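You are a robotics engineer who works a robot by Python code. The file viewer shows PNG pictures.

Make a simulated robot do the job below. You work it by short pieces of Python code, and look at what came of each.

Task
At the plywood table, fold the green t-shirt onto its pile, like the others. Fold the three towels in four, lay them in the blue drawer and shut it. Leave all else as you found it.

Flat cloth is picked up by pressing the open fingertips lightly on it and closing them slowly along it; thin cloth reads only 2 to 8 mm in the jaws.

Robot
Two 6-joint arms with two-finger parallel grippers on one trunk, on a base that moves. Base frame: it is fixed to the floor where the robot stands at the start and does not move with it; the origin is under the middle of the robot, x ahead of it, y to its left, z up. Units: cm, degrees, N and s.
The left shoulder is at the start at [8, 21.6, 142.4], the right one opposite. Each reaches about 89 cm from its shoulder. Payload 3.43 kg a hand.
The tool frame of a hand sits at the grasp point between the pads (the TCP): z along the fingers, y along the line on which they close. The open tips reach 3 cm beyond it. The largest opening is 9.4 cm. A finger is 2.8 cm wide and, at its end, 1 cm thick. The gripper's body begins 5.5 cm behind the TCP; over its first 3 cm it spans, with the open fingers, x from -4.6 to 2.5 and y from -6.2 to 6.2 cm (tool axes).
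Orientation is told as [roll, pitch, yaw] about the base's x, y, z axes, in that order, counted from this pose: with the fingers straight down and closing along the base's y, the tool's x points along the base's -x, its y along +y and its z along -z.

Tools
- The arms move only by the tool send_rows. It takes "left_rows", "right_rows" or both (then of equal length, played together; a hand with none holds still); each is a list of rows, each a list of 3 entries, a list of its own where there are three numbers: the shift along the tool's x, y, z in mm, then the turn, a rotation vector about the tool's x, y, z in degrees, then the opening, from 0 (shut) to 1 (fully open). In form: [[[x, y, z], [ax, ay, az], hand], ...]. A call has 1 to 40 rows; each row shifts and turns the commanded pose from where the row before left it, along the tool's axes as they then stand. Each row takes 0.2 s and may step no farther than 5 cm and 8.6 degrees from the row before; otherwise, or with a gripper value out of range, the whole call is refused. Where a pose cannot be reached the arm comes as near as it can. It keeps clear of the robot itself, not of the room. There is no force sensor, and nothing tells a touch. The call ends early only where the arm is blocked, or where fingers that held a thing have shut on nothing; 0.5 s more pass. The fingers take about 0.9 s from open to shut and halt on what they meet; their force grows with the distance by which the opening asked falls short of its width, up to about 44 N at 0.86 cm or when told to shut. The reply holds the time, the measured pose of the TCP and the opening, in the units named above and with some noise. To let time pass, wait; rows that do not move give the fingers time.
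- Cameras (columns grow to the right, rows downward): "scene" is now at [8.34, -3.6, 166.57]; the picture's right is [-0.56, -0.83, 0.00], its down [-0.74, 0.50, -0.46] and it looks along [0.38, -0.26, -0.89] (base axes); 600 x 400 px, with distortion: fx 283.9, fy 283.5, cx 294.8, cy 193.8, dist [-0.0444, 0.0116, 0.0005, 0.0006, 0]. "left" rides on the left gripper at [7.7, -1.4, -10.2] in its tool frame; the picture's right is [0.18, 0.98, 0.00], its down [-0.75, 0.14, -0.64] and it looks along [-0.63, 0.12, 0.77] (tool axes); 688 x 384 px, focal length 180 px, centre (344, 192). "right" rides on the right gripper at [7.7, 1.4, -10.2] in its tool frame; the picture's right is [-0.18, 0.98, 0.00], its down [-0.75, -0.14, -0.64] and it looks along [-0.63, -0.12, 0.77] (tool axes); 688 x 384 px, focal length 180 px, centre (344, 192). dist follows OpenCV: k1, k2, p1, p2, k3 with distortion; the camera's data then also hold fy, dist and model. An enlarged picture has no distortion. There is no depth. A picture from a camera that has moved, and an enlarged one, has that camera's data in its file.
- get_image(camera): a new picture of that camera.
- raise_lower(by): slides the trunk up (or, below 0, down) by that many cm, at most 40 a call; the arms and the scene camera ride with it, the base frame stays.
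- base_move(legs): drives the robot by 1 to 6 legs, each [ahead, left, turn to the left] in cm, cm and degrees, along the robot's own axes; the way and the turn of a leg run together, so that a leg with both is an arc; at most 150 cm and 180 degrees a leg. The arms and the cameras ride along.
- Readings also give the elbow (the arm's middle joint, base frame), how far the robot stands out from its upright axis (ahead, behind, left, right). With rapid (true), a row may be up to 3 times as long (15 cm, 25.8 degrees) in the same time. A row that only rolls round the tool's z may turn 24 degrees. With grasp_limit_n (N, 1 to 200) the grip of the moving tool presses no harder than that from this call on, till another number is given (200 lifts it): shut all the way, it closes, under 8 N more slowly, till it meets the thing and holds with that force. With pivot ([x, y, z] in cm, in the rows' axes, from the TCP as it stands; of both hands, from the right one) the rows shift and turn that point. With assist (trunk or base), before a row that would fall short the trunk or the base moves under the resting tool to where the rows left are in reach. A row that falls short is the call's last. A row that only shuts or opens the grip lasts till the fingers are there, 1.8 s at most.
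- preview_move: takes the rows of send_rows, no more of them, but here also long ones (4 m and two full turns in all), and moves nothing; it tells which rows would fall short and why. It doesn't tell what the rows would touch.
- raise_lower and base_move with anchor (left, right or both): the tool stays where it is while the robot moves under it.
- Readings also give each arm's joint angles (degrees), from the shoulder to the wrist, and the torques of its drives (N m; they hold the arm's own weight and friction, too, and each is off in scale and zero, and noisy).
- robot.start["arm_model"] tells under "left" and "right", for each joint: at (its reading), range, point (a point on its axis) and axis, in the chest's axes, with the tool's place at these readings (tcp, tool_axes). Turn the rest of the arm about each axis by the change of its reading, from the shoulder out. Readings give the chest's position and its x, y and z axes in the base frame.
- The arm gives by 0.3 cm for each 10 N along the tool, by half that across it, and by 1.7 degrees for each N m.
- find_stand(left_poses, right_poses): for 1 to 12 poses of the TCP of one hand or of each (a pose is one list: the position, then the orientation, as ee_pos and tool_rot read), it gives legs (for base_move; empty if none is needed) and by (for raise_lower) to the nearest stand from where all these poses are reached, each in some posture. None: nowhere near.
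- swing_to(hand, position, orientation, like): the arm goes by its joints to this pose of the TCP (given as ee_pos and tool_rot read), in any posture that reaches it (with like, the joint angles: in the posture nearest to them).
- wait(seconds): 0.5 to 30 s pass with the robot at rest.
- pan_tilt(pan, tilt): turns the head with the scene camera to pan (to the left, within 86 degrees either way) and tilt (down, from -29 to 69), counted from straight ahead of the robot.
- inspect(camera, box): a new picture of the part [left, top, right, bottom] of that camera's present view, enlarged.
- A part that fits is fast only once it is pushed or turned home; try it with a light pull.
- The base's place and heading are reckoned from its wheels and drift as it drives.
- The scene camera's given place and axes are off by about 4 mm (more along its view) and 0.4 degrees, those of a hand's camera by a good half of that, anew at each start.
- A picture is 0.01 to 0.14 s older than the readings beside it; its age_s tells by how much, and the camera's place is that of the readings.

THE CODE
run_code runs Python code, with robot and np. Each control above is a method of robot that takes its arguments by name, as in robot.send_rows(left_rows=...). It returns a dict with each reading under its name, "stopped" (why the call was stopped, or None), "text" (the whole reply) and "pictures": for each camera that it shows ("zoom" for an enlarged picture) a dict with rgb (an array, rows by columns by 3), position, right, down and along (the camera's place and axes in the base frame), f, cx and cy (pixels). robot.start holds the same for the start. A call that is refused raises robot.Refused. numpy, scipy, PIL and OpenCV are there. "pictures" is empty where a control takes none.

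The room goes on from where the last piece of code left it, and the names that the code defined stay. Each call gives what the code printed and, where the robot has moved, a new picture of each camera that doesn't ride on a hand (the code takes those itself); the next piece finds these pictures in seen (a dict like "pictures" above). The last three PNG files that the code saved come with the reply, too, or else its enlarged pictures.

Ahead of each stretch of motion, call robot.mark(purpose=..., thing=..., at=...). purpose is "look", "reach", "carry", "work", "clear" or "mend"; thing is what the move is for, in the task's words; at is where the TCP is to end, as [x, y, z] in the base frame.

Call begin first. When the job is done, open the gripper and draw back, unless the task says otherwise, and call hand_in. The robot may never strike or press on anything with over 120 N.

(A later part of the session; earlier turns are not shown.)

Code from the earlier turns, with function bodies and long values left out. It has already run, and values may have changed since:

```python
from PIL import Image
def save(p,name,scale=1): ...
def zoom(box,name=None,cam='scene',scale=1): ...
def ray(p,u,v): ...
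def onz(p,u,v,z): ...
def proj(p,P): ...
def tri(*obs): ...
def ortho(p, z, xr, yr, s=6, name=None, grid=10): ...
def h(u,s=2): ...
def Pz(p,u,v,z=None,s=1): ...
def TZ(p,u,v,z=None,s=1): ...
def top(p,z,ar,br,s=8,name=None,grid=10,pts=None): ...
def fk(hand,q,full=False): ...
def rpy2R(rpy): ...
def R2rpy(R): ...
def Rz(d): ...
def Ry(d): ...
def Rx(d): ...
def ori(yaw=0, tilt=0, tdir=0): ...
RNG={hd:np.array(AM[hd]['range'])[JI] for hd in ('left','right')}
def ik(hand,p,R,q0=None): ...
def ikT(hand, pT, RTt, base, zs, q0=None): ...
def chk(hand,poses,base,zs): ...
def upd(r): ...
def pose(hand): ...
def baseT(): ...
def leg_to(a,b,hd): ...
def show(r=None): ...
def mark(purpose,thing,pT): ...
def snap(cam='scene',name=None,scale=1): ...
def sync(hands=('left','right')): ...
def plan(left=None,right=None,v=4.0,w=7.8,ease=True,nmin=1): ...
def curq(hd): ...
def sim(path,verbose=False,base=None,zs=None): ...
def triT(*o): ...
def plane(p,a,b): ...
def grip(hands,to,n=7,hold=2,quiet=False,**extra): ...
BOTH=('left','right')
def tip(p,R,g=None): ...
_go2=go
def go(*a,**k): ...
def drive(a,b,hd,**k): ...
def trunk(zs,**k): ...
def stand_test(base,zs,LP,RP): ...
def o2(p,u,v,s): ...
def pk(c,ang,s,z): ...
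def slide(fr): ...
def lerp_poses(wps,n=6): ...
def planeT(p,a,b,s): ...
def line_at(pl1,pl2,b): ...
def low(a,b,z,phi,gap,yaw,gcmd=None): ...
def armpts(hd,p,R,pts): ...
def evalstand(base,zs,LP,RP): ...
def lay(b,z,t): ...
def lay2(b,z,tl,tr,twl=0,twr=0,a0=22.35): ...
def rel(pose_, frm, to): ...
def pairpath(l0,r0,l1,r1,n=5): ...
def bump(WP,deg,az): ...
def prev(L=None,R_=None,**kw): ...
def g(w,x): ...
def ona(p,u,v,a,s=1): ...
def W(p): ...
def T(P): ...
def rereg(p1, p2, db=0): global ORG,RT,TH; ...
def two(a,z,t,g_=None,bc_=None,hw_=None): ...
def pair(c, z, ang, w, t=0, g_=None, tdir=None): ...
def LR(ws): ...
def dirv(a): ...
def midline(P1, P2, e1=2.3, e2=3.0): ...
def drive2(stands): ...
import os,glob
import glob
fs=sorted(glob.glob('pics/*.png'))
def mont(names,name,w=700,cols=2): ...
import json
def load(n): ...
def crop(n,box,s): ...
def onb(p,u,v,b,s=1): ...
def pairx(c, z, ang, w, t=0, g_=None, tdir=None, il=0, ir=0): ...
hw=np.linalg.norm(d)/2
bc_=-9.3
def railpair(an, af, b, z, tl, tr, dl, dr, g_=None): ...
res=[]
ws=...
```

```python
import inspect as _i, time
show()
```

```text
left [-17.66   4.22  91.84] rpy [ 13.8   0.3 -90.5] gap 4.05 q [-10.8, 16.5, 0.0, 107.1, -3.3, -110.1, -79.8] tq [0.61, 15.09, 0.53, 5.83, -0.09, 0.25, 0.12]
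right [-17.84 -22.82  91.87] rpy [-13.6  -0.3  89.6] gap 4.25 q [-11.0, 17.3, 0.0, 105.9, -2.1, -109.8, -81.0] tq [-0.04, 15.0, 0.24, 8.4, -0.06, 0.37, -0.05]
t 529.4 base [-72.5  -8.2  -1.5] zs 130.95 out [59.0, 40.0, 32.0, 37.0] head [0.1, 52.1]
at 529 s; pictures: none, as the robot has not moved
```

```python
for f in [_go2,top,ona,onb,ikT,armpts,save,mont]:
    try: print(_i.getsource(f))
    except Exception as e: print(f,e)
p=snap('scene','s_now',2)
import os,glob
print(os.getcwd()); fs=sorted(glob.glob('*'))
print(len(fs),fs[:400])
```

```text
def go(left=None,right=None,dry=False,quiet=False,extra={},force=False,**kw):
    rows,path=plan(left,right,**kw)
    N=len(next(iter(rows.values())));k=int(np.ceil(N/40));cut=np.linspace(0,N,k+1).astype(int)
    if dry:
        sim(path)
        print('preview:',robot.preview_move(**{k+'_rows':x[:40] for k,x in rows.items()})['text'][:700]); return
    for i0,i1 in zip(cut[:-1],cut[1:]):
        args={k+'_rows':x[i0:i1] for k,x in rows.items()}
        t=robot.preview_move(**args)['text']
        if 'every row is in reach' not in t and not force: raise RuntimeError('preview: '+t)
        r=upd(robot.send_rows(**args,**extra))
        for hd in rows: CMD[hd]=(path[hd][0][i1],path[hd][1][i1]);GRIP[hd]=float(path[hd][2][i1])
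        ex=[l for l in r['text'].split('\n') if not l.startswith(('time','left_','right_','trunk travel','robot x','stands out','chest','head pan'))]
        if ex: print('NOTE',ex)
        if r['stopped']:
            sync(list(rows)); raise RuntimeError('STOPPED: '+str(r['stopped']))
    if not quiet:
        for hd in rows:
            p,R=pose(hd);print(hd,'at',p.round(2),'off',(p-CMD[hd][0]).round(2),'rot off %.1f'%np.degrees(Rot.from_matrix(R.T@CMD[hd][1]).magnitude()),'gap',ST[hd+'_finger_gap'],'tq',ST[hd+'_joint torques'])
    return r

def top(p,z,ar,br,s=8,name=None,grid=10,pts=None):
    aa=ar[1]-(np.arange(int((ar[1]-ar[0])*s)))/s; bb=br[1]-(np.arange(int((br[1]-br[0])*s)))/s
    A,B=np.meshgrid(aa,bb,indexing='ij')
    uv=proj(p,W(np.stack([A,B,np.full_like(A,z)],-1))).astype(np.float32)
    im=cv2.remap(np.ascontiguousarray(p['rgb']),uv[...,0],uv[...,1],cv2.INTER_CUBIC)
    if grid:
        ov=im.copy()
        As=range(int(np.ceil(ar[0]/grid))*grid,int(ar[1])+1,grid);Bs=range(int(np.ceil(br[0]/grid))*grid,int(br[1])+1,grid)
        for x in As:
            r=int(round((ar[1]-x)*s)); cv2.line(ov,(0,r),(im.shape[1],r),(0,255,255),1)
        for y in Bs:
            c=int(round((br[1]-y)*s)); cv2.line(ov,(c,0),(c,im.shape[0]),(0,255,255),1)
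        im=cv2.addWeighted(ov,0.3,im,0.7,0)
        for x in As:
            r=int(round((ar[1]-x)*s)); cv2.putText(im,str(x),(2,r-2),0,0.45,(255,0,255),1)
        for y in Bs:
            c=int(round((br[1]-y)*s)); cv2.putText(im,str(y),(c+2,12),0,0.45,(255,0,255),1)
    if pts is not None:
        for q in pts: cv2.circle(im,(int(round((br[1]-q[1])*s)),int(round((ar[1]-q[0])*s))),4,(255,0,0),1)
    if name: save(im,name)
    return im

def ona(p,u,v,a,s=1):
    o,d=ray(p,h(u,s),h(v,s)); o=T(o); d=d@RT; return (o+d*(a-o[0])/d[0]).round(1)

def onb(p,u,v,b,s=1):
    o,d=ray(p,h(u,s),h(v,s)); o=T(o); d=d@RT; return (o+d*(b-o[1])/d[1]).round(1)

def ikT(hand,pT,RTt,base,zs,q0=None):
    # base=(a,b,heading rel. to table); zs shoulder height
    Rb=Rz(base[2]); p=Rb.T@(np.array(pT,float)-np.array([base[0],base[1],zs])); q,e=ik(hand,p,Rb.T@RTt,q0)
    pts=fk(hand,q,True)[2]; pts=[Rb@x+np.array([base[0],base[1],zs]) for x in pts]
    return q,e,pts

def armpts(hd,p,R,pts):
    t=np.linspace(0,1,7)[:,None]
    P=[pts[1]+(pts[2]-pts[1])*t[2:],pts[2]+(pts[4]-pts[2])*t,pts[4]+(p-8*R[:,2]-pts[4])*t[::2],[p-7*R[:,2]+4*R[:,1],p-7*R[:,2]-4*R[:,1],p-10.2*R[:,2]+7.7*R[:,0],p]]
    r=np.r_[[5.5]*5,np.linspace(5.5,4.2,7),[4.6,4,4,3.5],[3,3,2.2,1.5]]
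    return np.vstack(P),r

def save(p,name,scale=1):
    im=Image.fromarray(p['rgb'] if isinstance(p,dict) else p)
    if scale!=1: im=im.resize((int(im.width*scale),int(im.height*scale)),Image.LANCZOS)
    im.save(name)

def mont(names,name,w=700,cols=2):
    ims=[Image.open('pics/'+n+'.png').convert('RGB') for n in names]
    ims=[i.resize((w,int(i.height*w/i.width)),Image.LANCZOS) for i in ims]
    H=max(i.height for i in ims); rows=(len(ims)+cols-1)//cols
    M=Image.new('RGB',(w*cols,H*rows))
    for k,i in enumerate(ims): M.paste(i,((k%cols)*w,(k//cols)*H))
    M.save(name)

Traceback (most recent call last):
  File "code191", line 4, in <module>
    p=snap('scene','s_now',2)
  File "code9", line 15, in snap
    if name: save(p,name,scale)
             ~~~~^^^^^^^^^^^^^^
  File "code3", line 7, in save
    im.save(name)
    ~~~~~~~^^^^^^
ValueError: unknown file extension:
at 529 s; pictures: none, as the robot has not moved
```

```python
p=snap('scene','s_now.png',2)
import os,glob
print(os.getcwd()); fs=sorted(glob.glob('pics/*'))
print(len(fs),[f[5:] for f in fs if f.endswith('png')][:500])
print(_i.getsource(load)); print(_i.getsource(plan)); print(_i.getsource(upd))
```

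```text
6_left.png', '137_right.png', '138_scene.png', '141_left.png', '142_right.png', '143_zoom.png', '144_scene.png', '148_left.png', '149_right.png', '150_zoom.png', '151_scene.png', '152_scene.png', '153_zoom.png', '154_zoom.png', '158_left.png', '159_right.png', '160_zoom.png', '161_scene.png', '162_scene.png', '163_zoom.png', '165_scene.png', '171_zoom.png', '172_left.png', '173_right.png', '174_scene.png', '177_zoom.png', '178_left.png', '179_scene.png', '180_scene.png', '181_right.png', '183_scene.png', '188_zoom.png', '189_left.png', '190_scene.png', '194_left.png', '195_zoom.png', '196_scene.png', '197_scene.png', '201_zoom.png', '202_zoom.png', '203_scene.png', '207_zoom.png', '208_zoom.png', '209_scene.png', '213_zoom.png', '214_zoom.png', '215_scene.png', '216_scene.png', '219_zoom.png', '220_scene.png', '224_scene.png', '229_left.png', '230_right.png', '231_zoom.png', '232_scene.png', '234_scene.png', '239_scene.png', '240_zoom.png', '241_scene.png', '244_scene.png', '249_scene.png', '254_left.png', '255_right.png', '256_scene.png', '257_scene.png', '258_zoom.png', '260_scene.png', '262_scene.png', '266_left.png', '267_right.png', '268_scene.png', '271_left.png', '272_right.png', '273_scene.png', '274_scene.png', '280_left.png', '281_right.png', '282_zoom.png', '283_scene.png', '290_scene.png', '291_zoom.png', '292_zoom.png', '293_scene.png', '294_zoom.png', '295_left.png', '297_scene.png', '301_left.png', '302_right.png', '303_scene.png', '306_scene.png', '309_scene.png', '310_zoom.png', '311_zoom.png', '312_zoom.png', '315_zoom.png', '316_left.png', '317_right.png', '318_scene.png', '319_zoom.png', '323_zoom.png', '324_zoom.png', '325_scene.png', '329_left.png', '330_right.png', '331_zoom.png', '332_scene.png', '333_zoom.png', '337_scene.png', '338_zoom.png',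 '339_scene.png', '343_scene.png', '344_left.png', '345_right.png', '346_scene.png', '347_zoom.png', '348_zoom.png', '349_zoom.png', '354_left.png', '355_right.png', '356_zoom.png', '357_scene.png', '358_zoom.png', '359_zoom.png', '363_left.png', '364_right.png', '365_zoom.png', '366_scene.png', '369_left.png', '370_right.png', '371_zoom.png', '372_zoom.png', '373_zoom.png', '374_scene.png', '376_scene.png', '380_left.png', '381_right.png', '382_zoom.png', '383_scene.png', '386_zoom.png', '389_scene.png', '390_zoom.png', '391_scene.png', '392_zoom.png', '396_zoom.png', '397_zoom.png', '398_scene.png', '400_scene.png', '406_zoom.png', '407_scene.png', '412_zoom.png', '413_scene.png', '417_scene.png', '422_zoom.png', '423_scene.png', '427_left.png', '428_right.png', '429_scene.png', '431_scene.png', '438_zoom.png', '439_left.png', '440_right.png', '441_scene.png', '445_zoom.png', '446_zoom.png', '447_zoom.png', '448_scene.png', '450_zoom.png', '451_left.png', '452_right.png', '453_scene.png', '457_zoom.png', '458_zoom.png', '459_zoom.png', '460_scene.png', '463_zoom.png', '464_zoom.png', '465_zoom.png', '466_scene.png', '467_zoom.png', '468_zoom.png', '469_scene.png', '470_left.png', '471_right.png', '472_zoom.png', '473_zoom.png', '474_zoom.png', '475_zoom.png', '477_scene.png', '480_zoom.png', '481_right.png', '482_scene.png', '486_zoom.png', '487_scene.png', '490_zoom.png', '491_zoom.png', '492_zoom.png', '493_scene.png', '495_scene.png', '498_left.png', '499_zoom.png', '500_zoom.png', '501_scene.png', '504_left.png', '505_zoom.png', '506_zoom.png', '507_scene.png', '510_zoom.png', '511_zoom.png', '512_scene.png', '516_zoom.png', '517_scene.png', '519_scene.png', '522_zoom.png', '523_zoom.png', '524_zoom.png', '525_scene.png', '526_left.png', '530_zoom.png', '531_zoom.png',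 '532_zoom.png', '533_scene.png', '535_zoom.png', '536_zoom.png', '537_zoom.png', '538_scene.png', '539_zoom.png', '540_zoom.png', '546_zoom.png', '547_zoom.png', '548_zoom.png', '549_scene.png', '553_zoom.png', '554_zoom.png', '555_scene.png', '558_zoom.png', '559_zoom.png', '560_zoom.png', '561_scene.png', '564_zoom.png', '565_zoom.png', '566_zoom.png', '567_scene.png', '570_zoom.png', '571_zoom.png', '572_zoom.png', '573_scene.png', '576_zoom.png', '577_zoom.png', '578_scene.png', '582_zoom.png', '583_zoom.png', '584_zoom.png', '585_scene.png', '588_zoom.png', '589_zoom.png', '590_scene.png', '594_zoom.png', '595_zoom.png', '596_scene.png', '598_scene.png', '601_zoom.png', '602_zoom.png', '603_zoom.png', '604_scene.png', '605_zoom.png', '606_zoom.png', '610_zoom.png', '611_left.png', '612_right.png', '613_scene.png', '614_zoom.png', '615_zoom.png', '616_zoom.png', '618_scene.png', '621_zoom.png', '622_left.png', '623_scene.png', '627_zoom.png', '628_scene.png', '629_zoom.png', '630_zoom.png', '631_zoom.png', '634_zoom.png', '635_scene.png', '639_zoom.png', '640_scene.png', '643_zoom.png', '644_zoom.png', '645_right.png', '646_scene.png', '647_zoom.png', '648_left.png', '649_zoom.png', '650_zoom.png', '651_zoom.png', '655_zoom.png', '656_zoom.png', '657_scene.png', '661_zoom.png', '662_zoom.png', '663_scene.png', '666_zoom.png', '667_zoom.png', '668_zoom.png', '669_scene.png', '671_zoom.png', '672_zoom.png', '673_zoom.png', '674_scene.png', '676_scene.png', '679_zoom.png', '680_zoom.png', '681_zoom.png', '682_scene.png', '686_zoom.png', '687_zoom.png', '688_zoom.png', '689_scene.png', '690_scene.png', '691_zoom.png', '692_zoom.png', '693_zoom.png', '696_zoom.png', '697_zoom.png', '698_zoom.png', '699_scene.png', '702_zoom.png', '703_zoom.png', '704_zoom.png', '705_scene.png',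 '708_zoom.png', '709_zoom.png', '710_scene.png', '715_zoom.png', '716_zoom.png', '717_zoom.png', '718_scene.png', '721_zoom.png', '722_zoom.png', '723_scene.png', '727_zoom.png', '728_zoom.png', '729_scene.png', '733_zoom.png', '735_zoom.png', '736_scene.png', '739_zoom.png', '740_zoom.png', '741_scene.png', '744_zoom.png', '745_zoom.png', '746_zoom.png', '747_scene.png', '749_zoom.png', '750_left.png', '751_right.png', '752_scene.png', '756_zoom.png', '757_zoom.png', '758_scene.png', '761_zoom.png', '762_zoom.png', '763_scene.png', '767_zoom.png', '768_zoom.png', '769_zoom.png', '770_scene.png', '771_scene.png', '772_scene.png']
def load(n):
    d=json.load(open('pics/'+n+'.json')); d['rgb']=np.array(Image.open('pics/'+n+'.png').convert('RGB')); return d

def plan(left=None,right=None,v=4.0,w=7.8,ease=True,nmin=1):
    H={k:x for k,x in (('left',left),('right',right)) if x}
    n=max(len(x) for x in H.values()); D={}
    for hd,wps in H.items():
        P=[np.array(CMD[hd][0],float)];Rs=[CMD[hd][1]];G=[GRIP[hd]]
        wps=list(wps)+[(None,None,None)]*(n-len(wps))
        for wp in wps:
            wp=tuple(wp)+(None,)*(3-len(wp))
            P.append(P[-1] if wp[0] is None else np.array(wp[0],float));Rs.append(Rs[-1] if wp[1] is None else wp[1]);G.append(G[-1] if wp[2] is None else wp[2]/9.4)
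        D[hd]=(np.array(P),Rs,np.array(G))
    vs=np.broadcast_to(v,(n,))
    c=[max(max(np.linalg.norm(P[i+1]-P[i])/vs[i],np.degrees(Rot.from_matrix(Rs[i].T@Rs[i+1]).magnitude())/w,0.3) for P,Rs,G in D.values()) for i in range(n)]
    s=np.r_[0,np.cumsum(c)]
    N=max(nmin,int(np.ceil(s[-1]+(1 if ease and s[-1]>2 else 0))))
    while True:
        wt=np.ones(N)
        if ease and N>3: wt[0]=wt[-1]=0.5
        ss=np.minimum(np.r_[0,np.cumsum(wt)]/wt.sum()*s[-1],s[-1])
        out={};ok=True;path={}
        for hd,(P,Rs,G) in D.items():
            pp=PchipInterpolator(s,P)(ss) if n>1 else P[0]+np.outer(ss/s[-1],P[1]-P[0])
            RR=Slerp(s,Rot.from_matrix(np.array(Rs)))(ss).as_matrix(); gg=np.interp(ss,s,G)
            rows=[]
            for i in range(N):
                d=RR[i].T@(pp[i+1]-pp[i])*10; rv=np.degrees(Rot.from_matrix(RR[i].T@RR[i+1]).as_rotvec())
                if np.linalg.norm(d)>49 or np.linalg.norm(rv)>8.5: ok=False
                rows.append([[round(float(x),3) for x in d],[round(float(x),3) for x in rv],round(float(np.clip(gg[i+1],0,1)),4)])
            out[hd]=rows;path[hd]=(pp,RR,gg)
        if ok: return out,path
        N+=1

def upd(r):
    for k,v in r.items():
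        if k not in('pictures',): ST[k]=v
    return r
at 529 s; pictures: s_now.png
```

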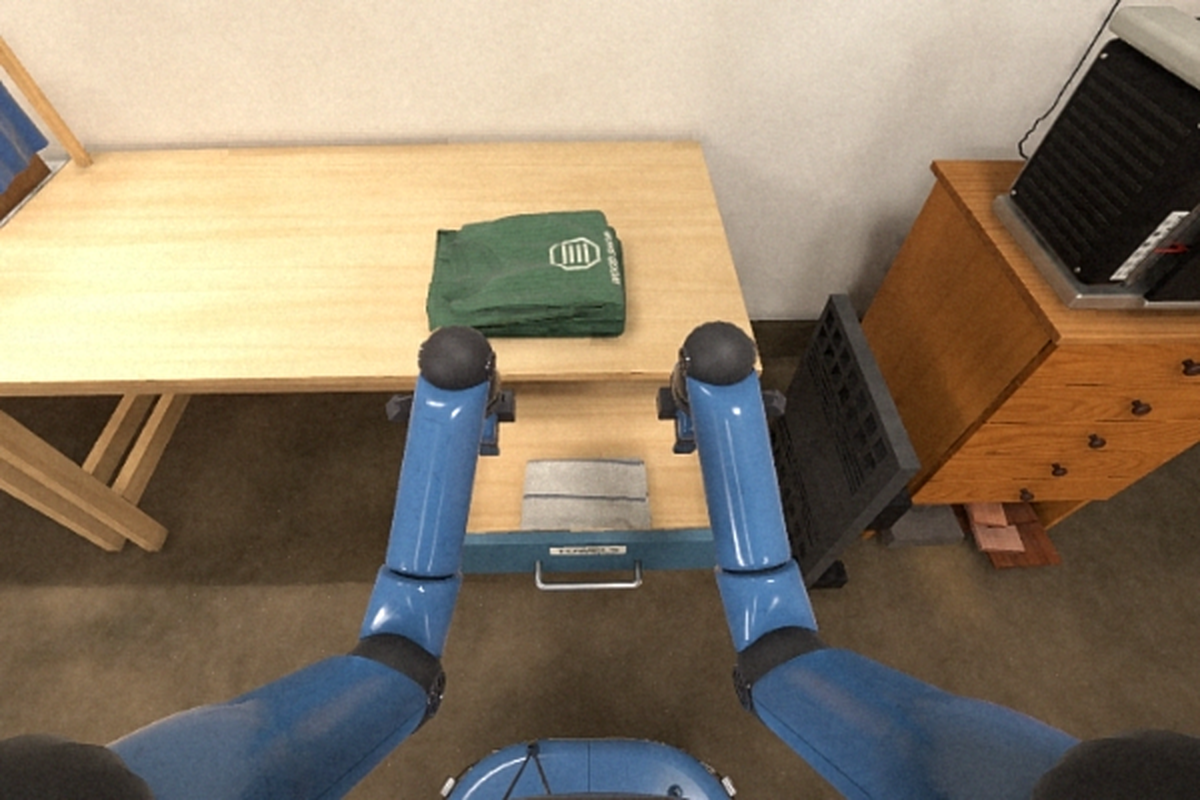

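```python
c=[]
for f in sorted(glob.glob('pics/*.json')):
    n=f[5:-5]
    try: d=json.load(open(f))
    except: continue
    if 'along' not in d: continue
    try:
        im=Image.open('pics/'+n+'.png'); d['rgb']=np.zeros((im.height,im.width,3))
        uv=proj(d,W(np.array([[19,112.5,105.],[50,112.5,105.]])))
        dz=(W(np.array([19,112.5,105.]))-np.array(d['position']))@np.array(d['along'])
        if dz>0 and all((uv[:,0]>0)&(uv[:,0]<im.width)&(uv[:,1]>0)&(uv[:,1]<im.height)): c.append((n,T(d['position']).round(0).tolist()))
    except Exception as e: pass
print(c)
```

```text
[('006_scene', [-46.0, 6.0, 169.0]), ('007_zoom', [-46.0, 6.0, 169.0]), ('017_scene', [-28.0, 54.0, 167.0]), ('018_scene', [-28.0, 54.0, 167.0]), ('022_scene', [-28.0, 54.0, 167.0]), ('026_scene', [-28.0, 54.0, 167.0]), ('030_scene', [-29.0, 53.0, 167.0]), ('035_scene', [-29.0, 54.0, 167.0]), ('039_scene', [-29.0, 54.0, 167.0]), ('042_scene', [-28.0, 54.0, 167.0]), ('045_scene', [-28.0, 54.0, 167.0]), ('047_scene', [-28.0, 54.0, 167.0]), ('051_scene', [-28.0, 54.0, 167.0]), ('054_scene', [-28.0, 54.0, 167.0]), ('057_scene', [-28.0, 54.0, 167.0]), ('060_scene', [-28.0, 54.0, 167.0]), ('062_scene', [-28.0, 54.0, 167.0]), ('067_scene', [-16.0, 58.0, 157.0]), ('070_scene', [-16.0, 58.0, 157.0]), ('073_scene', [-16.0, 58.0, 157.0]), ('081_scene', [-16.0, 58.0, 157.0]), ('082_scene', [-16.0, 58.0, 157.0]), ('088_scene', [-16.0, 58.0, 156.0]), ('089_left', [-1.0, 79.0, 87.0]), ('091_scene', [-16.0, 58.0, 157.0]), ('094_scene', [-16.0, 58.0, 157.0]), ('095_scene', [-16.0, 58.0, 157.0]), ('099_scene', [-16.0, 58.0, 157.0]), ('100_left', [-4.0, 79.0, 93.0]), ('102_scene', [-16.0, 58.0, 157.0]), ('103_zoom', [-16.0, 58.0, 157.0]), ('107_scene', [-21.0, 18.0, 167.0]), ('108_scene', [-21.0, 18.0, 167.0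]), ('114_scene', [-21.0, 18.0, 167.0]), ('120_scene', [-21.0, 18.0, 167.0]), ('121_scene', [-21.0, 18.0, 167.0]), ('125_scene', [-21.0, 18.0, 167.0]), ('127_scene', [-21.0, 62.0, 167.0]), ('128_left', [-3.0, 81.0, 110.0]), ('129_scene', [-21.0, 62.0, 167.0]), ('138_scene', [-21.0, 73.0, 167.0]), ('144_scene', [-21.0, 72.0, 167.0]), ('151_scene', [-21.0, 73.0, 167.0]), ('152_scene', [-21.0, 73.0, 167.0]), ('161_scene', [-21.0, 72.0, 167.0]), ('162_scene', [-21.0, 72.0, 167.0]), ('165_scene', [-21.0, 72.0, 167.0]), ('174_scene', [-21.0, 72.0, 167.0]), ('179_scene', [-21.0, 72.0, 167.0]), ('180_scene', [-21.0, 72.0, 167.0]), ('183_scene', [-21.0, 72.0, 167.0]), ('190_scene', [-47.0, 80.0, 159.0]), ('196_scene', [-47.0, 80.0, 159.0]), ('197_scene', [-47.0, 80.0, 159.0]), ('203_scene', [-47.0, 80.0, 159.0]), ('209_scene', [-47.0, 80.0, 159.0]), ('213_zoom', [-26.0, 63.0, 73.0]), ('215_scene', [-47.0, 80.0, 159.0]), ('216_scene', [-47.0, 80.0, 159.0]), ('220_scene', [-47.0, 80.0, 159.0]), ('224_scene', [-47.0, 80.0, 159.0]), ('230_right', [-3.0, 63.0, 126.0]), ('232_scene', [-47.0, 80.0, 174.0]), ('234_scene', [-47.0, 80.0, 174.0]), ('239_scene', [-47.0, 80.0, 174.0]), ('241_scene', [-47.0, 80.0, 174.0]), ('244_scene', [-47.0, 80.0, 174.0]), ('249_scene', [-47.0, 80.0, 174.0]), ('255_right', [35.0, -21.0, 128.0]), ('256_scene', [-22.0, -8.0, 174.0]), ('257_scene', [-22.0, -8.0, 174.0]), ('260_scene', [-22.0, -8.0, 174.0]), ('262_scene', [-22.0, -8.0, 174.0]), ('267_right', [37.0, -24.0, 121.0]), ('268_scene', [-22.0, -12.0, 174.0]), ('273_scene', [-22.0, -12.0, 174.0]), ('274_scene', [-22.0, -12.0, 174.0]), ('281_right', [36.0, 12.0, 102.0]), ('283_scene', [-22.0, -12.0, 174.0]), ('330_right', [39.0, -7.0, 139.0]), ('337_scene', [-17.0, 57.0, 174.0]), ('339_scene', [-16.0, 57.0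, 174.0]), ('343_scene', [-17.0, 57.0, 174.0]), ('346_scene', [-17.0, 57.0, 174.0]), ('357_scene', [-17.0, 57.0, 174.0]), ('366_scene', [-17.0, 57.0, 174.0]), ('370_right', [20.0, 38.0, 118.0]), ('374_scene', [-17.0, 57.0, 174.0]), ('376_scene', [-17.0, 57.0, 174.0]), ('381_right', [28.0, 34.0, 95.0]), ('383_scene', [-17.0, 57.0, 174.0]), ('423_scene', [-23.0, 55.0, 168.0]), ('429_scene', [-23.0, 54.0, 168.0]), ('431_scene', [-23.0, 54.0, 168.0]), ('441_scene', [-23.0, 54.0, 166.0]), ('448_scene', [-23.0, 54.0, 166.0]), ('452_right', [-15.0, -23.0, 111.0]), ('533_scene', [-47.0, 48.0, 166.0]), ('538_scene', [-17.0, 48.0, 166.0]), ('549_scene', [-17.0, 48.0, 166.0]), ('555_scene', [-17.0, 48.0, 166.0]), ('561_scene', [-17.0, 48.0, 166.0]), ('567_scene', [-17.0, 48.0, 166.0]), ('573_scene', [-17.0, 48.0, 166.0]), ('578_scene', [-17.0, 48.0, 166.0]), ('585_scene', [-17.0, 48.0, 166.0]), ('590_scene', [-17.0, 48.0, 166.0]), ('596_scene', [-17.0, 48.0, 166.0]), ('598_scene', [-17.0, 48.0, 166.0]), ('604_scene', [-17.0, 48.0, 166.0]), ('612_right', [21.0, 47.0, 114.0]), ('613_scene', [-17.0, 48.0, 166.0]), ('618_scene', [-17.0, 48.0, 166.0]), ('623_scene', [-17.0, 48.0, 166.0]), ('628_scene', [-17.0, 48.0, 166.0]), ('635_scene', [-17.0, 48.0, 166.0]), ('640_scene', [-17.0, 48.0, 166.0]), ('645_right', [14.0, 18.0, 106.0]), ('646_scene', [-17.0, 48.0, 166.0]), ('657_scene', [-17.0, 48.0, 166.0]), ('663_scene', [-17.0, 48.0, 166.0]), ('669_scene', [-17.0, 48.0, 166.0]), ('674_scene', [-47.0, 48.0, 166.0]), ('676_scene', [-47.0, 48.0, 166.0]), ('682_scene', [-47.0, 48.0, 166.0]), ('689_scene', [-17.0, 49.0, 166.0]), ('690_scene', [-17.0, 49.0, 166.0]), ('699_scene', [-17.0, 49.0, 166.0]), ('705_scene', [-17.0, 49.0, 166.0]), ('710_scene', [-17.0, 49.0, 166.0]), ('718_scene', [-17.0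, 49.0, 166.0]), ('723_scene', [-17.0, 49.0, 166.0]), ('729_scene', [-17.0, 49.0, 166.0]), ('736_scene', [-17.0, 49.0, 166.0]), ('741_scene', [-17.0, 49.0, 166.0]), ('747_scene', [-17.0, 49.0, 166.0]), ('751_right', [-39.0, -25.0, 108.0])]
at 529 s; pictures: none, as the robot has not moved
```

```python
mont(['007_zoom','337_scene','241_scene','747_scene'],'m.png',w=800)
```

```text
at 529 s; pictures: m.png
```

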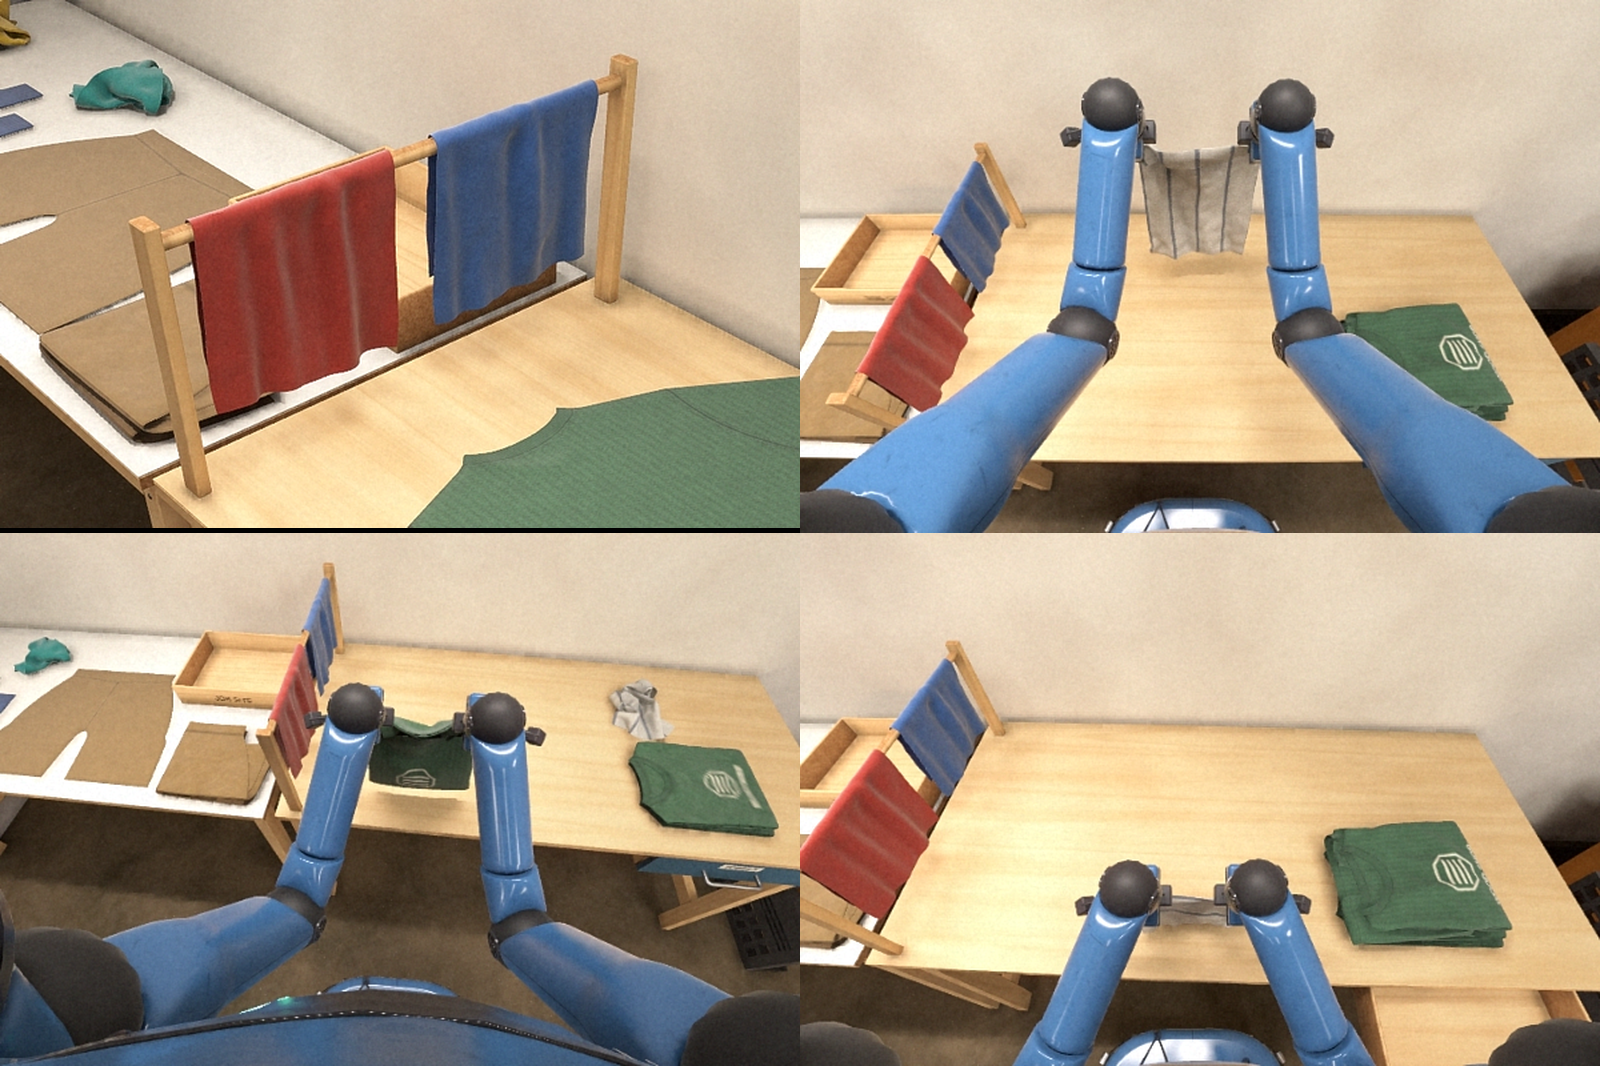

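```python
for hd in ('left','right'):
    m=robot.start['arm_model'][hd]
    print(hd,[ (j['range']) for j in m['joints']] if 'joints' in m else m.keys())
im=Image.open('pics/007_zoom.png'); print(im.size)
im.crop((int(im.width*0.12),int(im.height*0.05),int(im.width*0.85),int(im.height*0.98))).resize((1400,1190),Image.LANCZOS).save('m.png')
```

```text
left dict_keys(['at', 'range', 'point', 'axis', 'slides', 'tcp', 'tool_axes'])
right dict_keys(['at', 'range', 'point', 'axis', 'slides', 'tcp', 'tool_axes'])
(600, 396)
at 529 s; pictures: m.png
```

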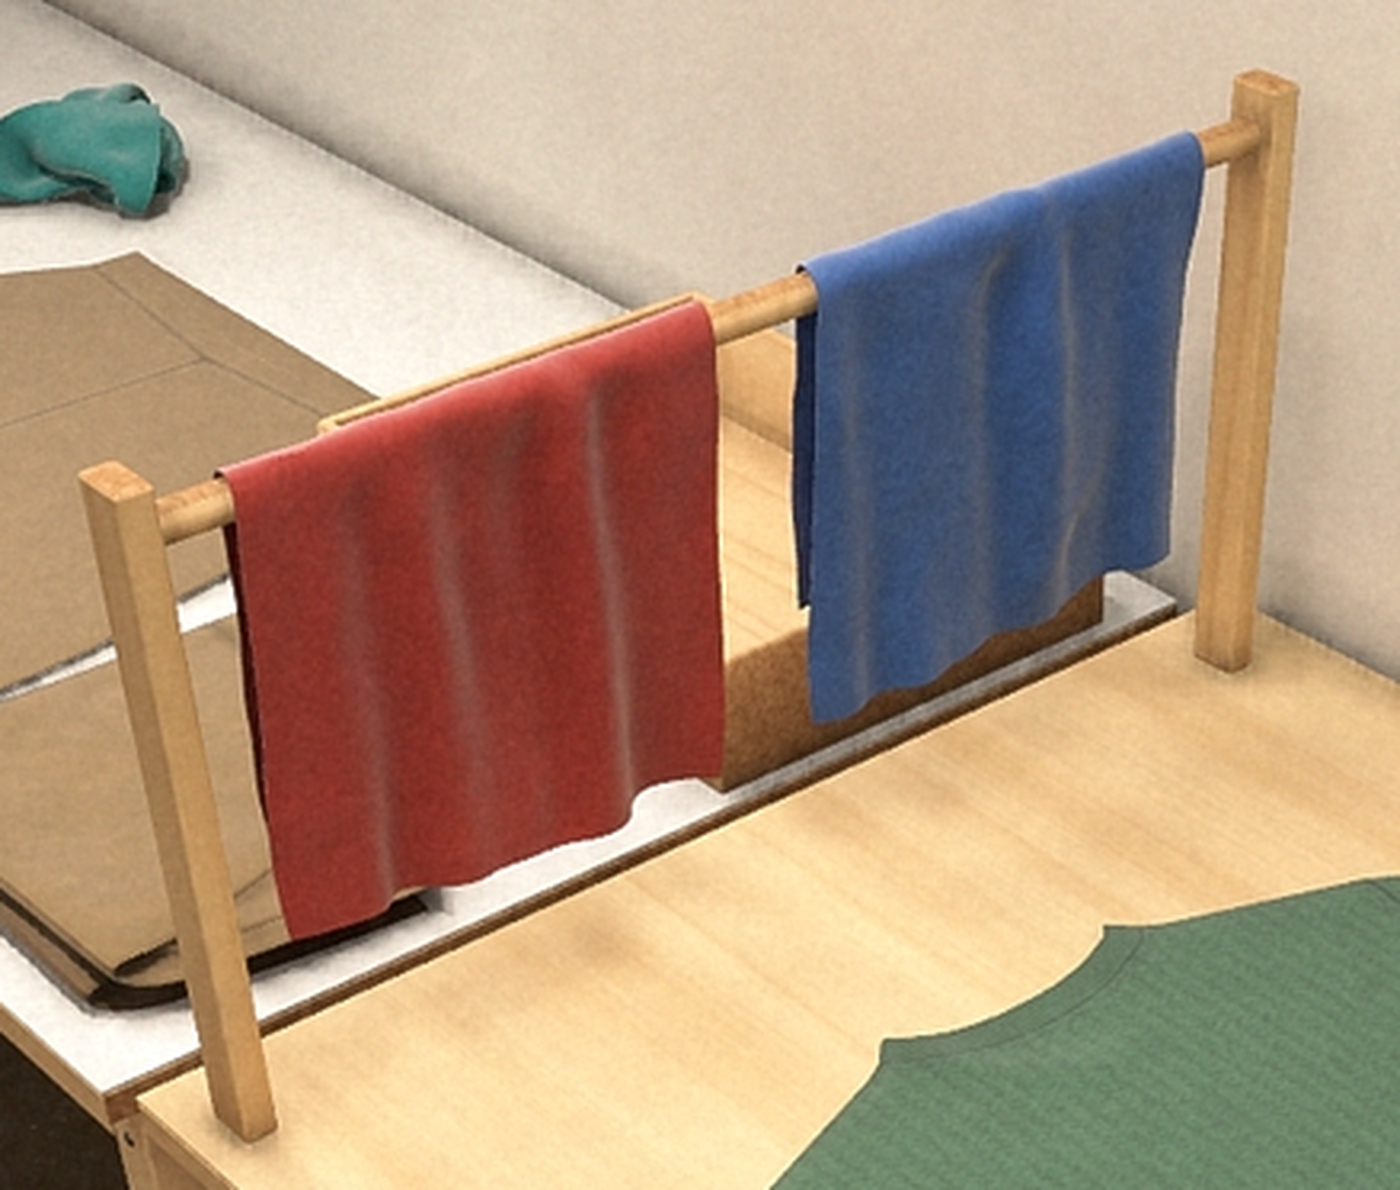

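```python
print(RNG)
def sp(c,z,f,w,t,ll=0,lr=0,g_=None,adv=0):
    # two hands on a spine across the facing f; fingers tilted t about the spine toward f; ll/lr lean the fingers to the right about the closing axis; adv: shift along the tilted normal
    u=Rz(f)@np.array([0,1.,0]); Tt=Rz(f)@Ry(-t)@Rz(-f); A=lambda x:Rz(f)@Rx(x)@Rz(-f)
    c=np.array([c[0],c[1],z],float)+adv*(Tt@np.array([0,0,-1.]))
    return tip(c+u*w,Tt@A(-ll)@ori(f-90),g_),tip(c-u*w,Tt@A(-lr)@ori(f+90),g_)
l,r=sp((19,112.5),113.7,90,10,80,15,15); print(l[1][:,2].round(2),l[1][:,1].round(2),l[1][:,0].round(2),r[1][:,2].round(2),r[1][:,0].round(2))
def segd(P,A,B):
    A=np.array(A,float);B=np.array(B,float);t=np.clip((P-A)@(B-A)/((B-A)@(B-A)),0,1); return np.linalg.norm(P-(A+t[:,None]*(B-A)),axis=1)
def ev2(base,zs,ws,q0=None):
    worst=0;cl=1e9;rk=1e9;mg=1e9;q={'left':None,'right':None} if q0 is None else dict(q0);Q=[]
    zz=np.broadcast_to(zs,(len(ws),))
    for (l,r_),z_ in zip(ws,zz):
        X={}
        for hd,w in (('left',l),('right',r_)):
            q[hd],e,pts=ikT(hd,w[0],w[1],base,z_,q[hd]);worst=max(worst,e);X[hd]=armpts(hd,w[0],w[1],pts)
            P,r=X[hd][0][:-1],X[hd][1][:-1]
            rk=min(rk,(segd(P,(2,112.5,113.7),(69,113.5,113.7))-r-1.2).min(),(segd(P,(2,112.5,82),(2,112.5,115))-r-2).min(),(segd(P,(69,113.5,82),(69,113.5,115))-r-2).min())
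            mg=min(mg,np.minimum(q[hd]-RNG[hd][:,0],RNG[hd][:,1]-q[hd]).min())
        d=np.linalg.norm(X['left'][0][:,None]-X['right'][0][None],axis=-1)-X['left'][1][:,None]-X['right'][1][None]
        cl=min(cl,d.min());Q.append(np.r_[q['left'],q['right']].round(0))
    return round(worst,1),round(cl,1),round(rk,1),round(mg,0),np.array(Q)
def seq(ac,w,t,ll,lr,fl,cl):
    d=np.array([np.cos(np.radians(fl)),np.sin(np.radians(fl))]); cl=np.array(cl,float)
    return [sp((ac,112.5),113.7,90,w,t,ll,lr,adv=-8),sp((ac,112.5),113.7,90,w,t,ll,lr,adv=1.3),sp(((ac+cl[0])/2,92),115,(90+fl)/2,w,60,ll,lr),
            sp(cl+d*11,103,fl,w,50,ll,lr),sp(cl,90,fl,w,45,ll,lr),sp(cl-d*8,83.3,fl,w,42,ll,lr)]
res=[]
t0=time.time()
for base in [(-25,52,35),(-25,60,35),(-25,52,45),(-25,60,45),(-25,60,25),(-25,68,30)]:
  for zs in (135,142):
    for ll,lr in ((15,0),(25,10)):
      for fl,cl in ((70,(22,72)),(55,(22,76))):
        e=ev2(base,zs,seq(18.8,10.2,80,ll,lr,fl,cl)); res.append((e[:4],base,zs,ll,lr,fl,cl,e[4]))
print(time.time()-t0)
for x in sorted(res,key=lambda x:(x[0][0]>0.1,-min(x[0][1]*2,x[0][3])))[:12]: print(x[:7])
print(sorted(res,key=lambda x:(x[0][0]>0.1,-min(x[0][1]*2,x[0][3])))[0][7])
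```

```text
{'left': array([[-107.,  107.],
       [ -66.,  124.],
       [   2.,  147.],
       [-164.,  164.],
       [-115.,  115.],
       [-172.,  172.]]), 'right': array([[-107.,  107.],
       [ -66.,  124.],
       [   2.,  147.],
       [-164.,  164.],
       [-115.,  115.],
       [-172.,  172.]])}
[ 0.26  0.95 -0.17] [-0.    0.17  0.98] [-0.97  0.25 -0.04] [ 0.26  0.95 -0.17] [ 0.97 -0.25  0.04]
5.729229927062988
((np.float64(0.0), np.float64(11.6), np.float64(4.4), np.float64(18.0)), (-25, 52, 45), 142, 15, 0, 55, (22, 76))
((np.float64(0.0), np.float64(12.3), np.float64(4.4), np.float64(16.0)), (-25, 52, 45), 135, 15, 0, 55, (22, 76))
((np.float64(0.0), np.float64(13.2), np.float64(3.3), np.float64(16.0)), (-25, 52, 45), 142, 25, 10, 55, (22, 76))
((np.float64(0.0), np.float64(10.5), np.float64(3.3), np.float64(15.0)), (-25, 60, 45), 142, 25, 10, 55, (22, 76))
((np.float64(0.0), np.float64(9.9), np.float64(4.4), np.float64(14.0)), (-25, 60, 35), 142, 15, 0, 55, (22, 76))
((np.float64(0.0), np.float64(7.0), np.float64(4.4), np.float64(17.0)), (-25, 60, 45), 142, 15, 0, 55, (22, 76))
((np.float64(0.0), np.float64(6.5), np.float64(3.3), np.float64(17.0)), (-25, 52, 45), 142, 25, 10, 70, (22, 72))
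((np.float64(0.0), np.float64(6.3), np.float64(4.4), np.float64(15.0)), (-25, 60, 45), 135, 15, 0, 55, (22, 76))
((np.float64(0.0), np.float64(5.6), np.float64(4.4), np.float64(12.0)), (-25, 52, 35), 135, 15, 0, 70, (22, 72))
((np.float64(0.0), np.float64(5.6), np.float64(3.3), np.float64(13.0)), (-25, 52, 45), 135, 25, 10, 70, (22, 72))
((np.float64(0.0), np.float64(8.6), np.float64(3.3), np.float64(11.0)), (-25, 52, 35), 142, 25, 10, 70, (22, 72))
((np.float64(0.0), np.float64(13.8), np.float64(3.3), np.float64(11.0)), (-25, 52, 45), 135, 25, 10, 55, (22, 76))
[[ -31.    8.  111.  -66.  -70.  -34.   -5.   28.   82.   56.  -50. -143.]
 [ -18.   12.  103.  -60.  -58.  -35.  -11.   41.   57.   63.  -39. -154.]
 [ -36.    8.  127.  -40.  -85.  -50.    1.   15.  117.   25.  -77. -111.]
 [ -35.   10.  106.  -21.  -69.  -53.    9.    7.  112.   15.  -70. -108.]
 [ -46.   -3.  100.  -29.  -60.  -34.   15.  -11.  109.   21.  -58. -120.]
 [ -57.   -7.   94.  -36.  -58.  -17.   23.  -20.  106.   28.  -52. -134.]]
at 529 s; pictures: none, as the robot has not moved
```

```python
for base in [(-27,53,45),(-27,56,42),(-27,55,45)]:
  for zs in (138,141):
    for ll,lr in ((15,0),(15,10),(10,5)):
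      for fl,cl in ((60,(21,73)),):
        e=ev2(base,zs,seq(18.8,10.2,80,ll,lr,fl,cl)); print(base,zs,ll,lr,[float(x) for x in e[:4]])
def rel(ws,b_from,b_to):
    # poses given for base b_from, as they stand when the base is at b_to
    Rr=Rz(b_to[2]-b_from[2]); o0=np.array([b_from[0],b_from[1],0]); o1=np.array([b_to[0],b_to[1],0])
    return tuple((Rr@(np.array(w[0])-o0)+o1,Rr@w[1],w[2]) for w in ws)
BR=(-27,54,45)
pre=sp((18.8,112.5),113.7,90,10.2,80,15,5,4.4,adv=-14)
pr=rel(pre,BR,baseT())
print([ (w[0].round(1),w[1][:,2].round(2)) for w in pr])
print(ev2(BR,140,[pre]))
```

```text
(-27, 53, 45) 138 15 0 [0.0, 7.6, 4.4, 21.0]
(-27, 53, 45) 138 15 10 [0.0, 7.1, 4.4, 21.0]
(-27, 53, 45) 138 10 5 [0.0, 5.9, 4.9, 19.0]
(-27, 53, 45) 141 15 0 [0.0, 7.9, 4.4, 18.0]
(-27, 53, 45) 141 15 10 [0.0, 7.3, 4.4, 23.0]
(-27, 53, 45) 141 10 5 [0.0, 6.1, 4.9, 23.0]
(-27, 56, 42) 138 15 0 [0.0, 5.9, 4.4, 19.0]
(-27, 56, 42) 138 15 10 [0.0, 5.7, 4.4, 19.0]
(-27, 56, 42) 138 10 5 [0.0, 4.6, 4.9, 16.0]
(-27, 56, 42) 141 15 0 [0.0, 6.3, 4.4, 18.0]
(-27, 56, 42) 141 15 10 [0.0, 5.9, 4.4, 21.0]
(-27, 56, 42) 141 10 5 [0.0, 4.8, 4.9, 20.0]
(-27, 55, 45) 138 15 0 [0.0, 5.9, 4.4, 21.0]
(-27, 55, 45) 138 15 10 [0.0, 5.7, 4.4, 21.0]
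(-27, 55, 45) 138 10 5 [0.0, 4.6, 4.9, 18.0]
(-27, 55, 45) 141 15 0 [0.0, 6.2, 4.4, 18.0]
(-27, 55, 45) 141 15 10 [0.0, 5.9, 4.4, 23.0]
(-27, 55, 45) 141 10 5 [0.0, 4.8, 4.9, 21.0]
[(array([-18.2,  -4.6, 116.6]), array([ 0.87,  0.47, -0.17])), (array([ -3.9, -19.8, 116.7]), array([ 0.77,  0.61, -0.17]))]
(np.float64(0.0), np.float64(9.1), np.float64(18.9), np.float64(34.0), array([[ -43.,   11.,  113.,  -72.,  -81.,  -35.,    2.,   21.,  100.,
          51.,  -57., -134.]]))
at 529 s; pictures: none, as the robot has not moved
```

```python
BR=(-27,53,45)
mark('reach','red towel',(8.5,110.5,114))
trunk(141)
pre=sp((18.8,112.5),113.7,90,10.2,80,15,5,4.4,adv=-14)
pr=rel(pre,BR,baseT())
go([pr[0]],[pr[1]],v=4.5)
drive2([(-57,32,20),BR]); show()
```

```text
zs 141.05
left at [-17.55  -3.8  116.77] off [-0.07  0.1   0.14] rot off 0.3 gap 4.35 tq [1.29, 12.68, 0.63, 6.6, -0.91, 0.69, 0.07]
right at [ -3.08 -19.09 116.7 ] off [0.06 0.04 0.05] rot off 0.5 gap 4.25 tq [-0.1, 16.02, 0.23, 10.3, 0.44, 1.25, -0.01]
base [-26.6  52.7  43.5]
left [  9.08  94.86 116.65] rpy [ 80.3  -2.8 -15.9] gap 4.35 q [-41.4, 10.6, 0.0, 112.1, -71.4, -79.8, -33.1] tq [0.77, 13.08, 0.56, 6.38, -1.05, 0.67, 0.11]
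right [ 30.08  94.37 116.56] rpy [-79.6   0.8 173.7] gap 4.25 q [0.5, 20.9, 0.0, 97.4, 51.0, -54.8, -135.0] tq [0.32, 16.23, 0.27, 9.95, 0.54, 1.24, -0.1]
t 540.0 base [-26.6  52.7  43.5] zs 141.05 out [73.0, 37.0, 38.0, 38.0] head [0.1, 52.1]
at 540 s; pictures: scene
```

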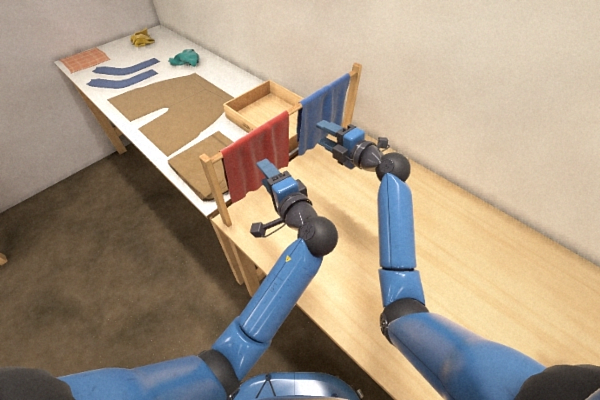

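```python
pl=snap('left','l.png',2); prr=snap('right','r.png',2); pz=zoom([185,50,385,240],'z.png',scale=2)
print(T(pl['position']),T(prr['position']),T(pz['position']),pz['rgb'].shape)
```

```text
[ -1.07375677  86.96520098 116.49      ] [ 36.62404264  83.31560923 117.12      ] [-18.75799559  60.09861025 166.49      ] (396, 600, 3)
at 540 s; pictures: l.png, r.png, z.png
```

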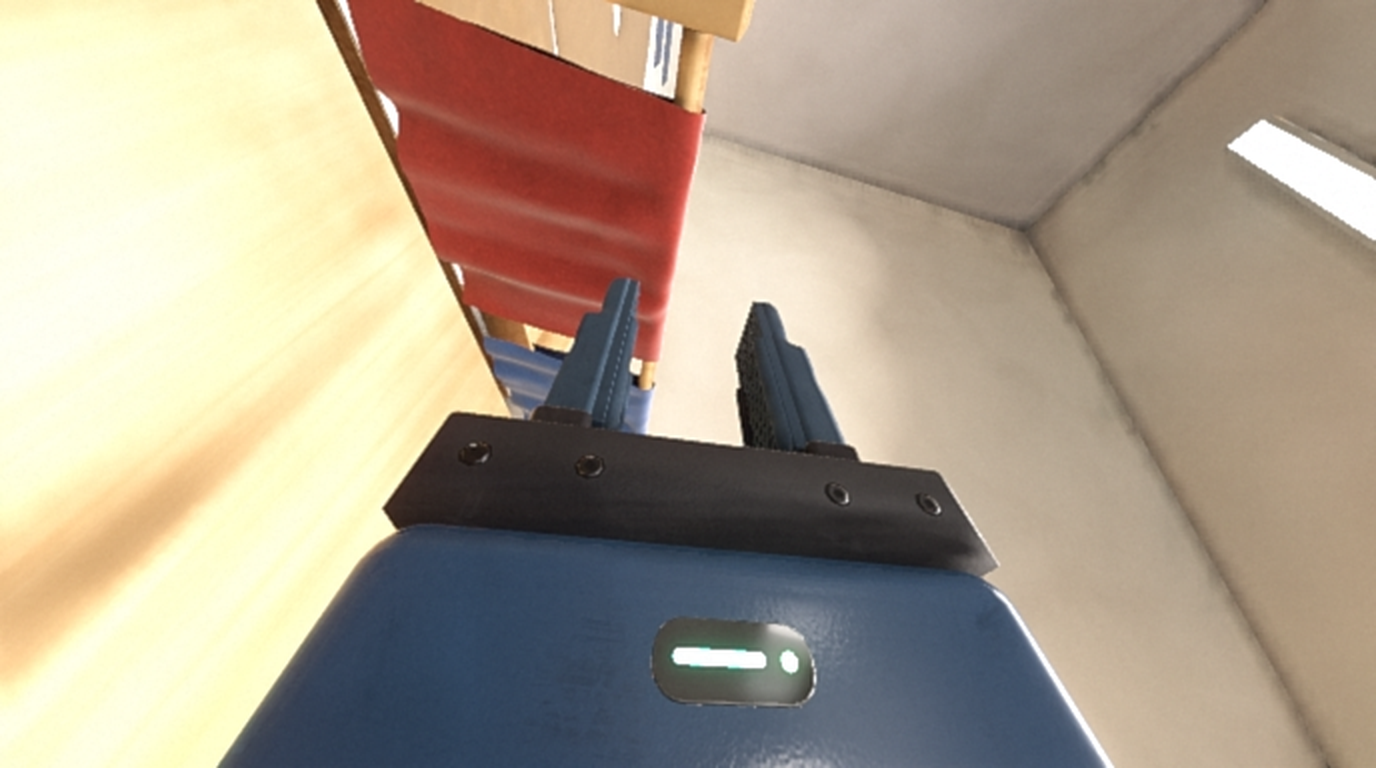

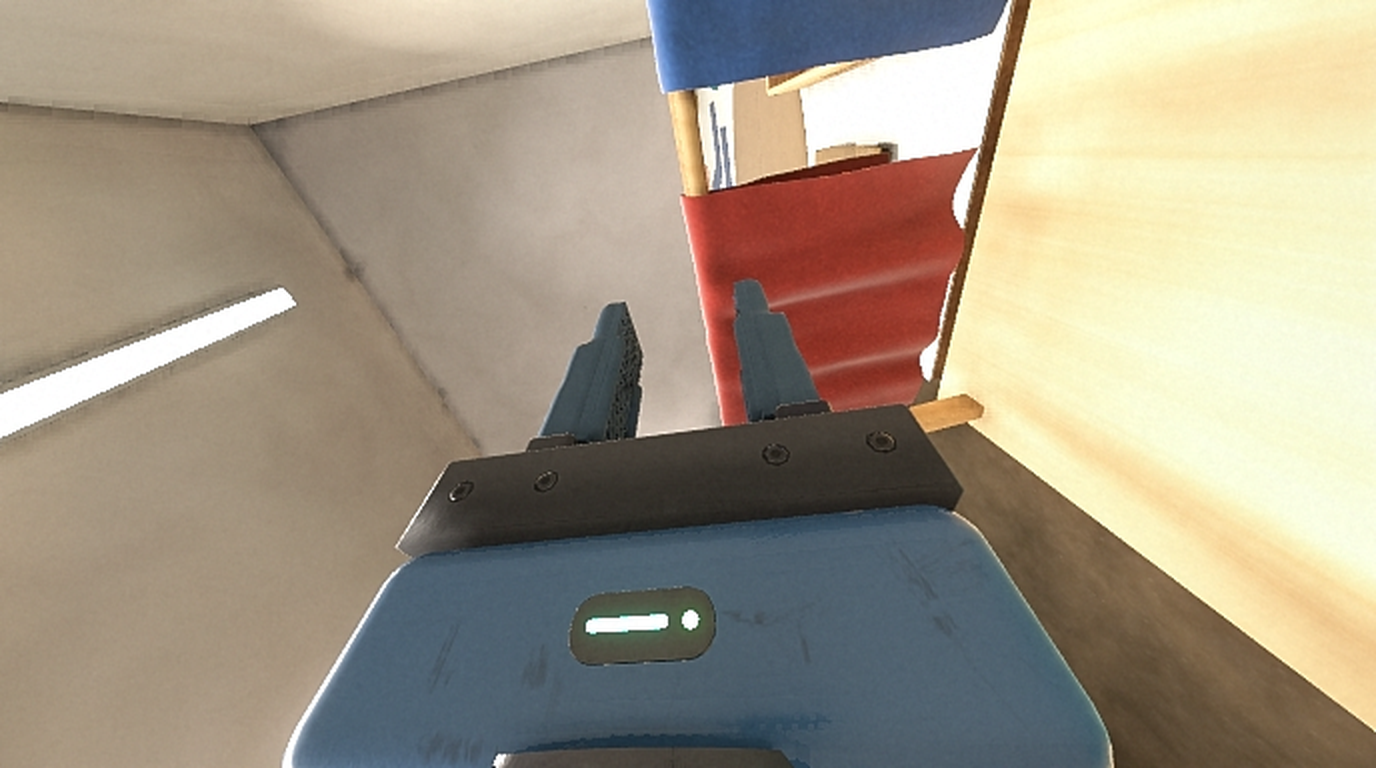

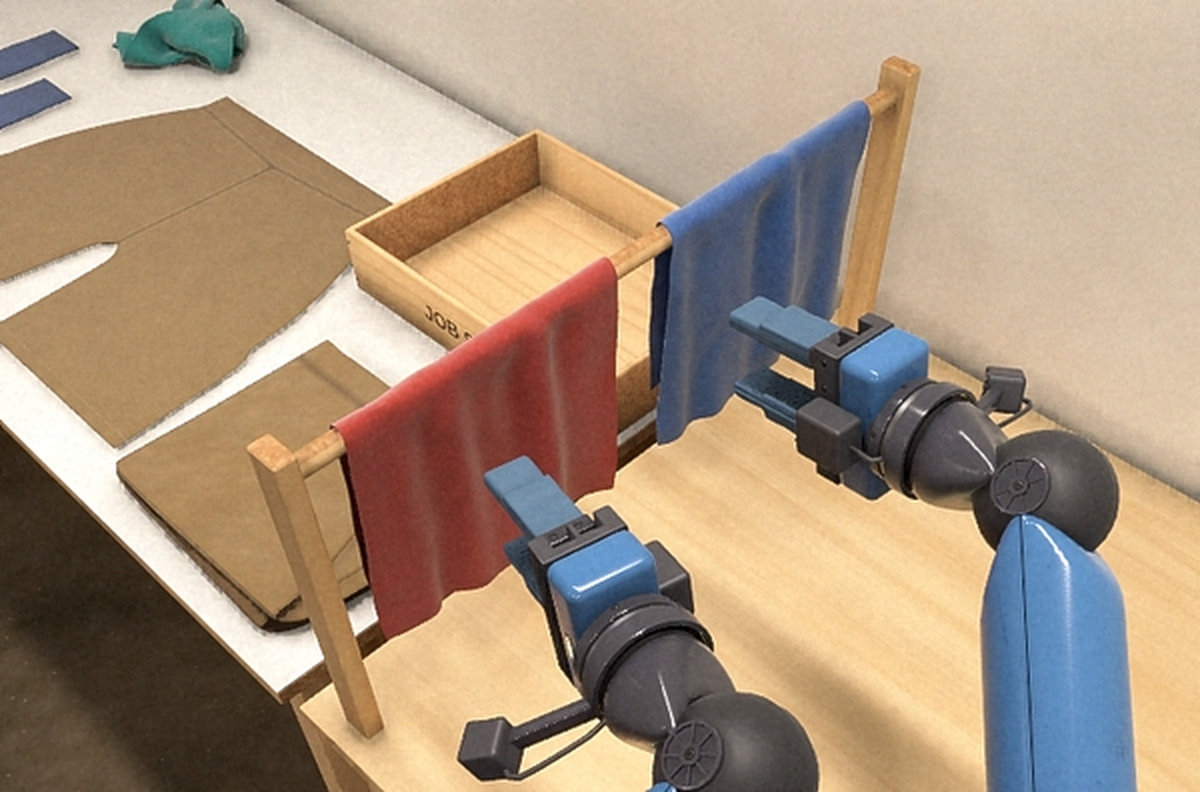

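```python
zl=zoom([160,0,400,134],'zl.png',cam='left',scale=2); zr=zoom([310,20,520,137],'zr.png',cam='right',scale=2); zl2=zoom([220,140,350,213],'zl2.png',cam='left',scale=2)
```

```text
at 540 s; pictures: zl.png, zr.png, zl2.png
```

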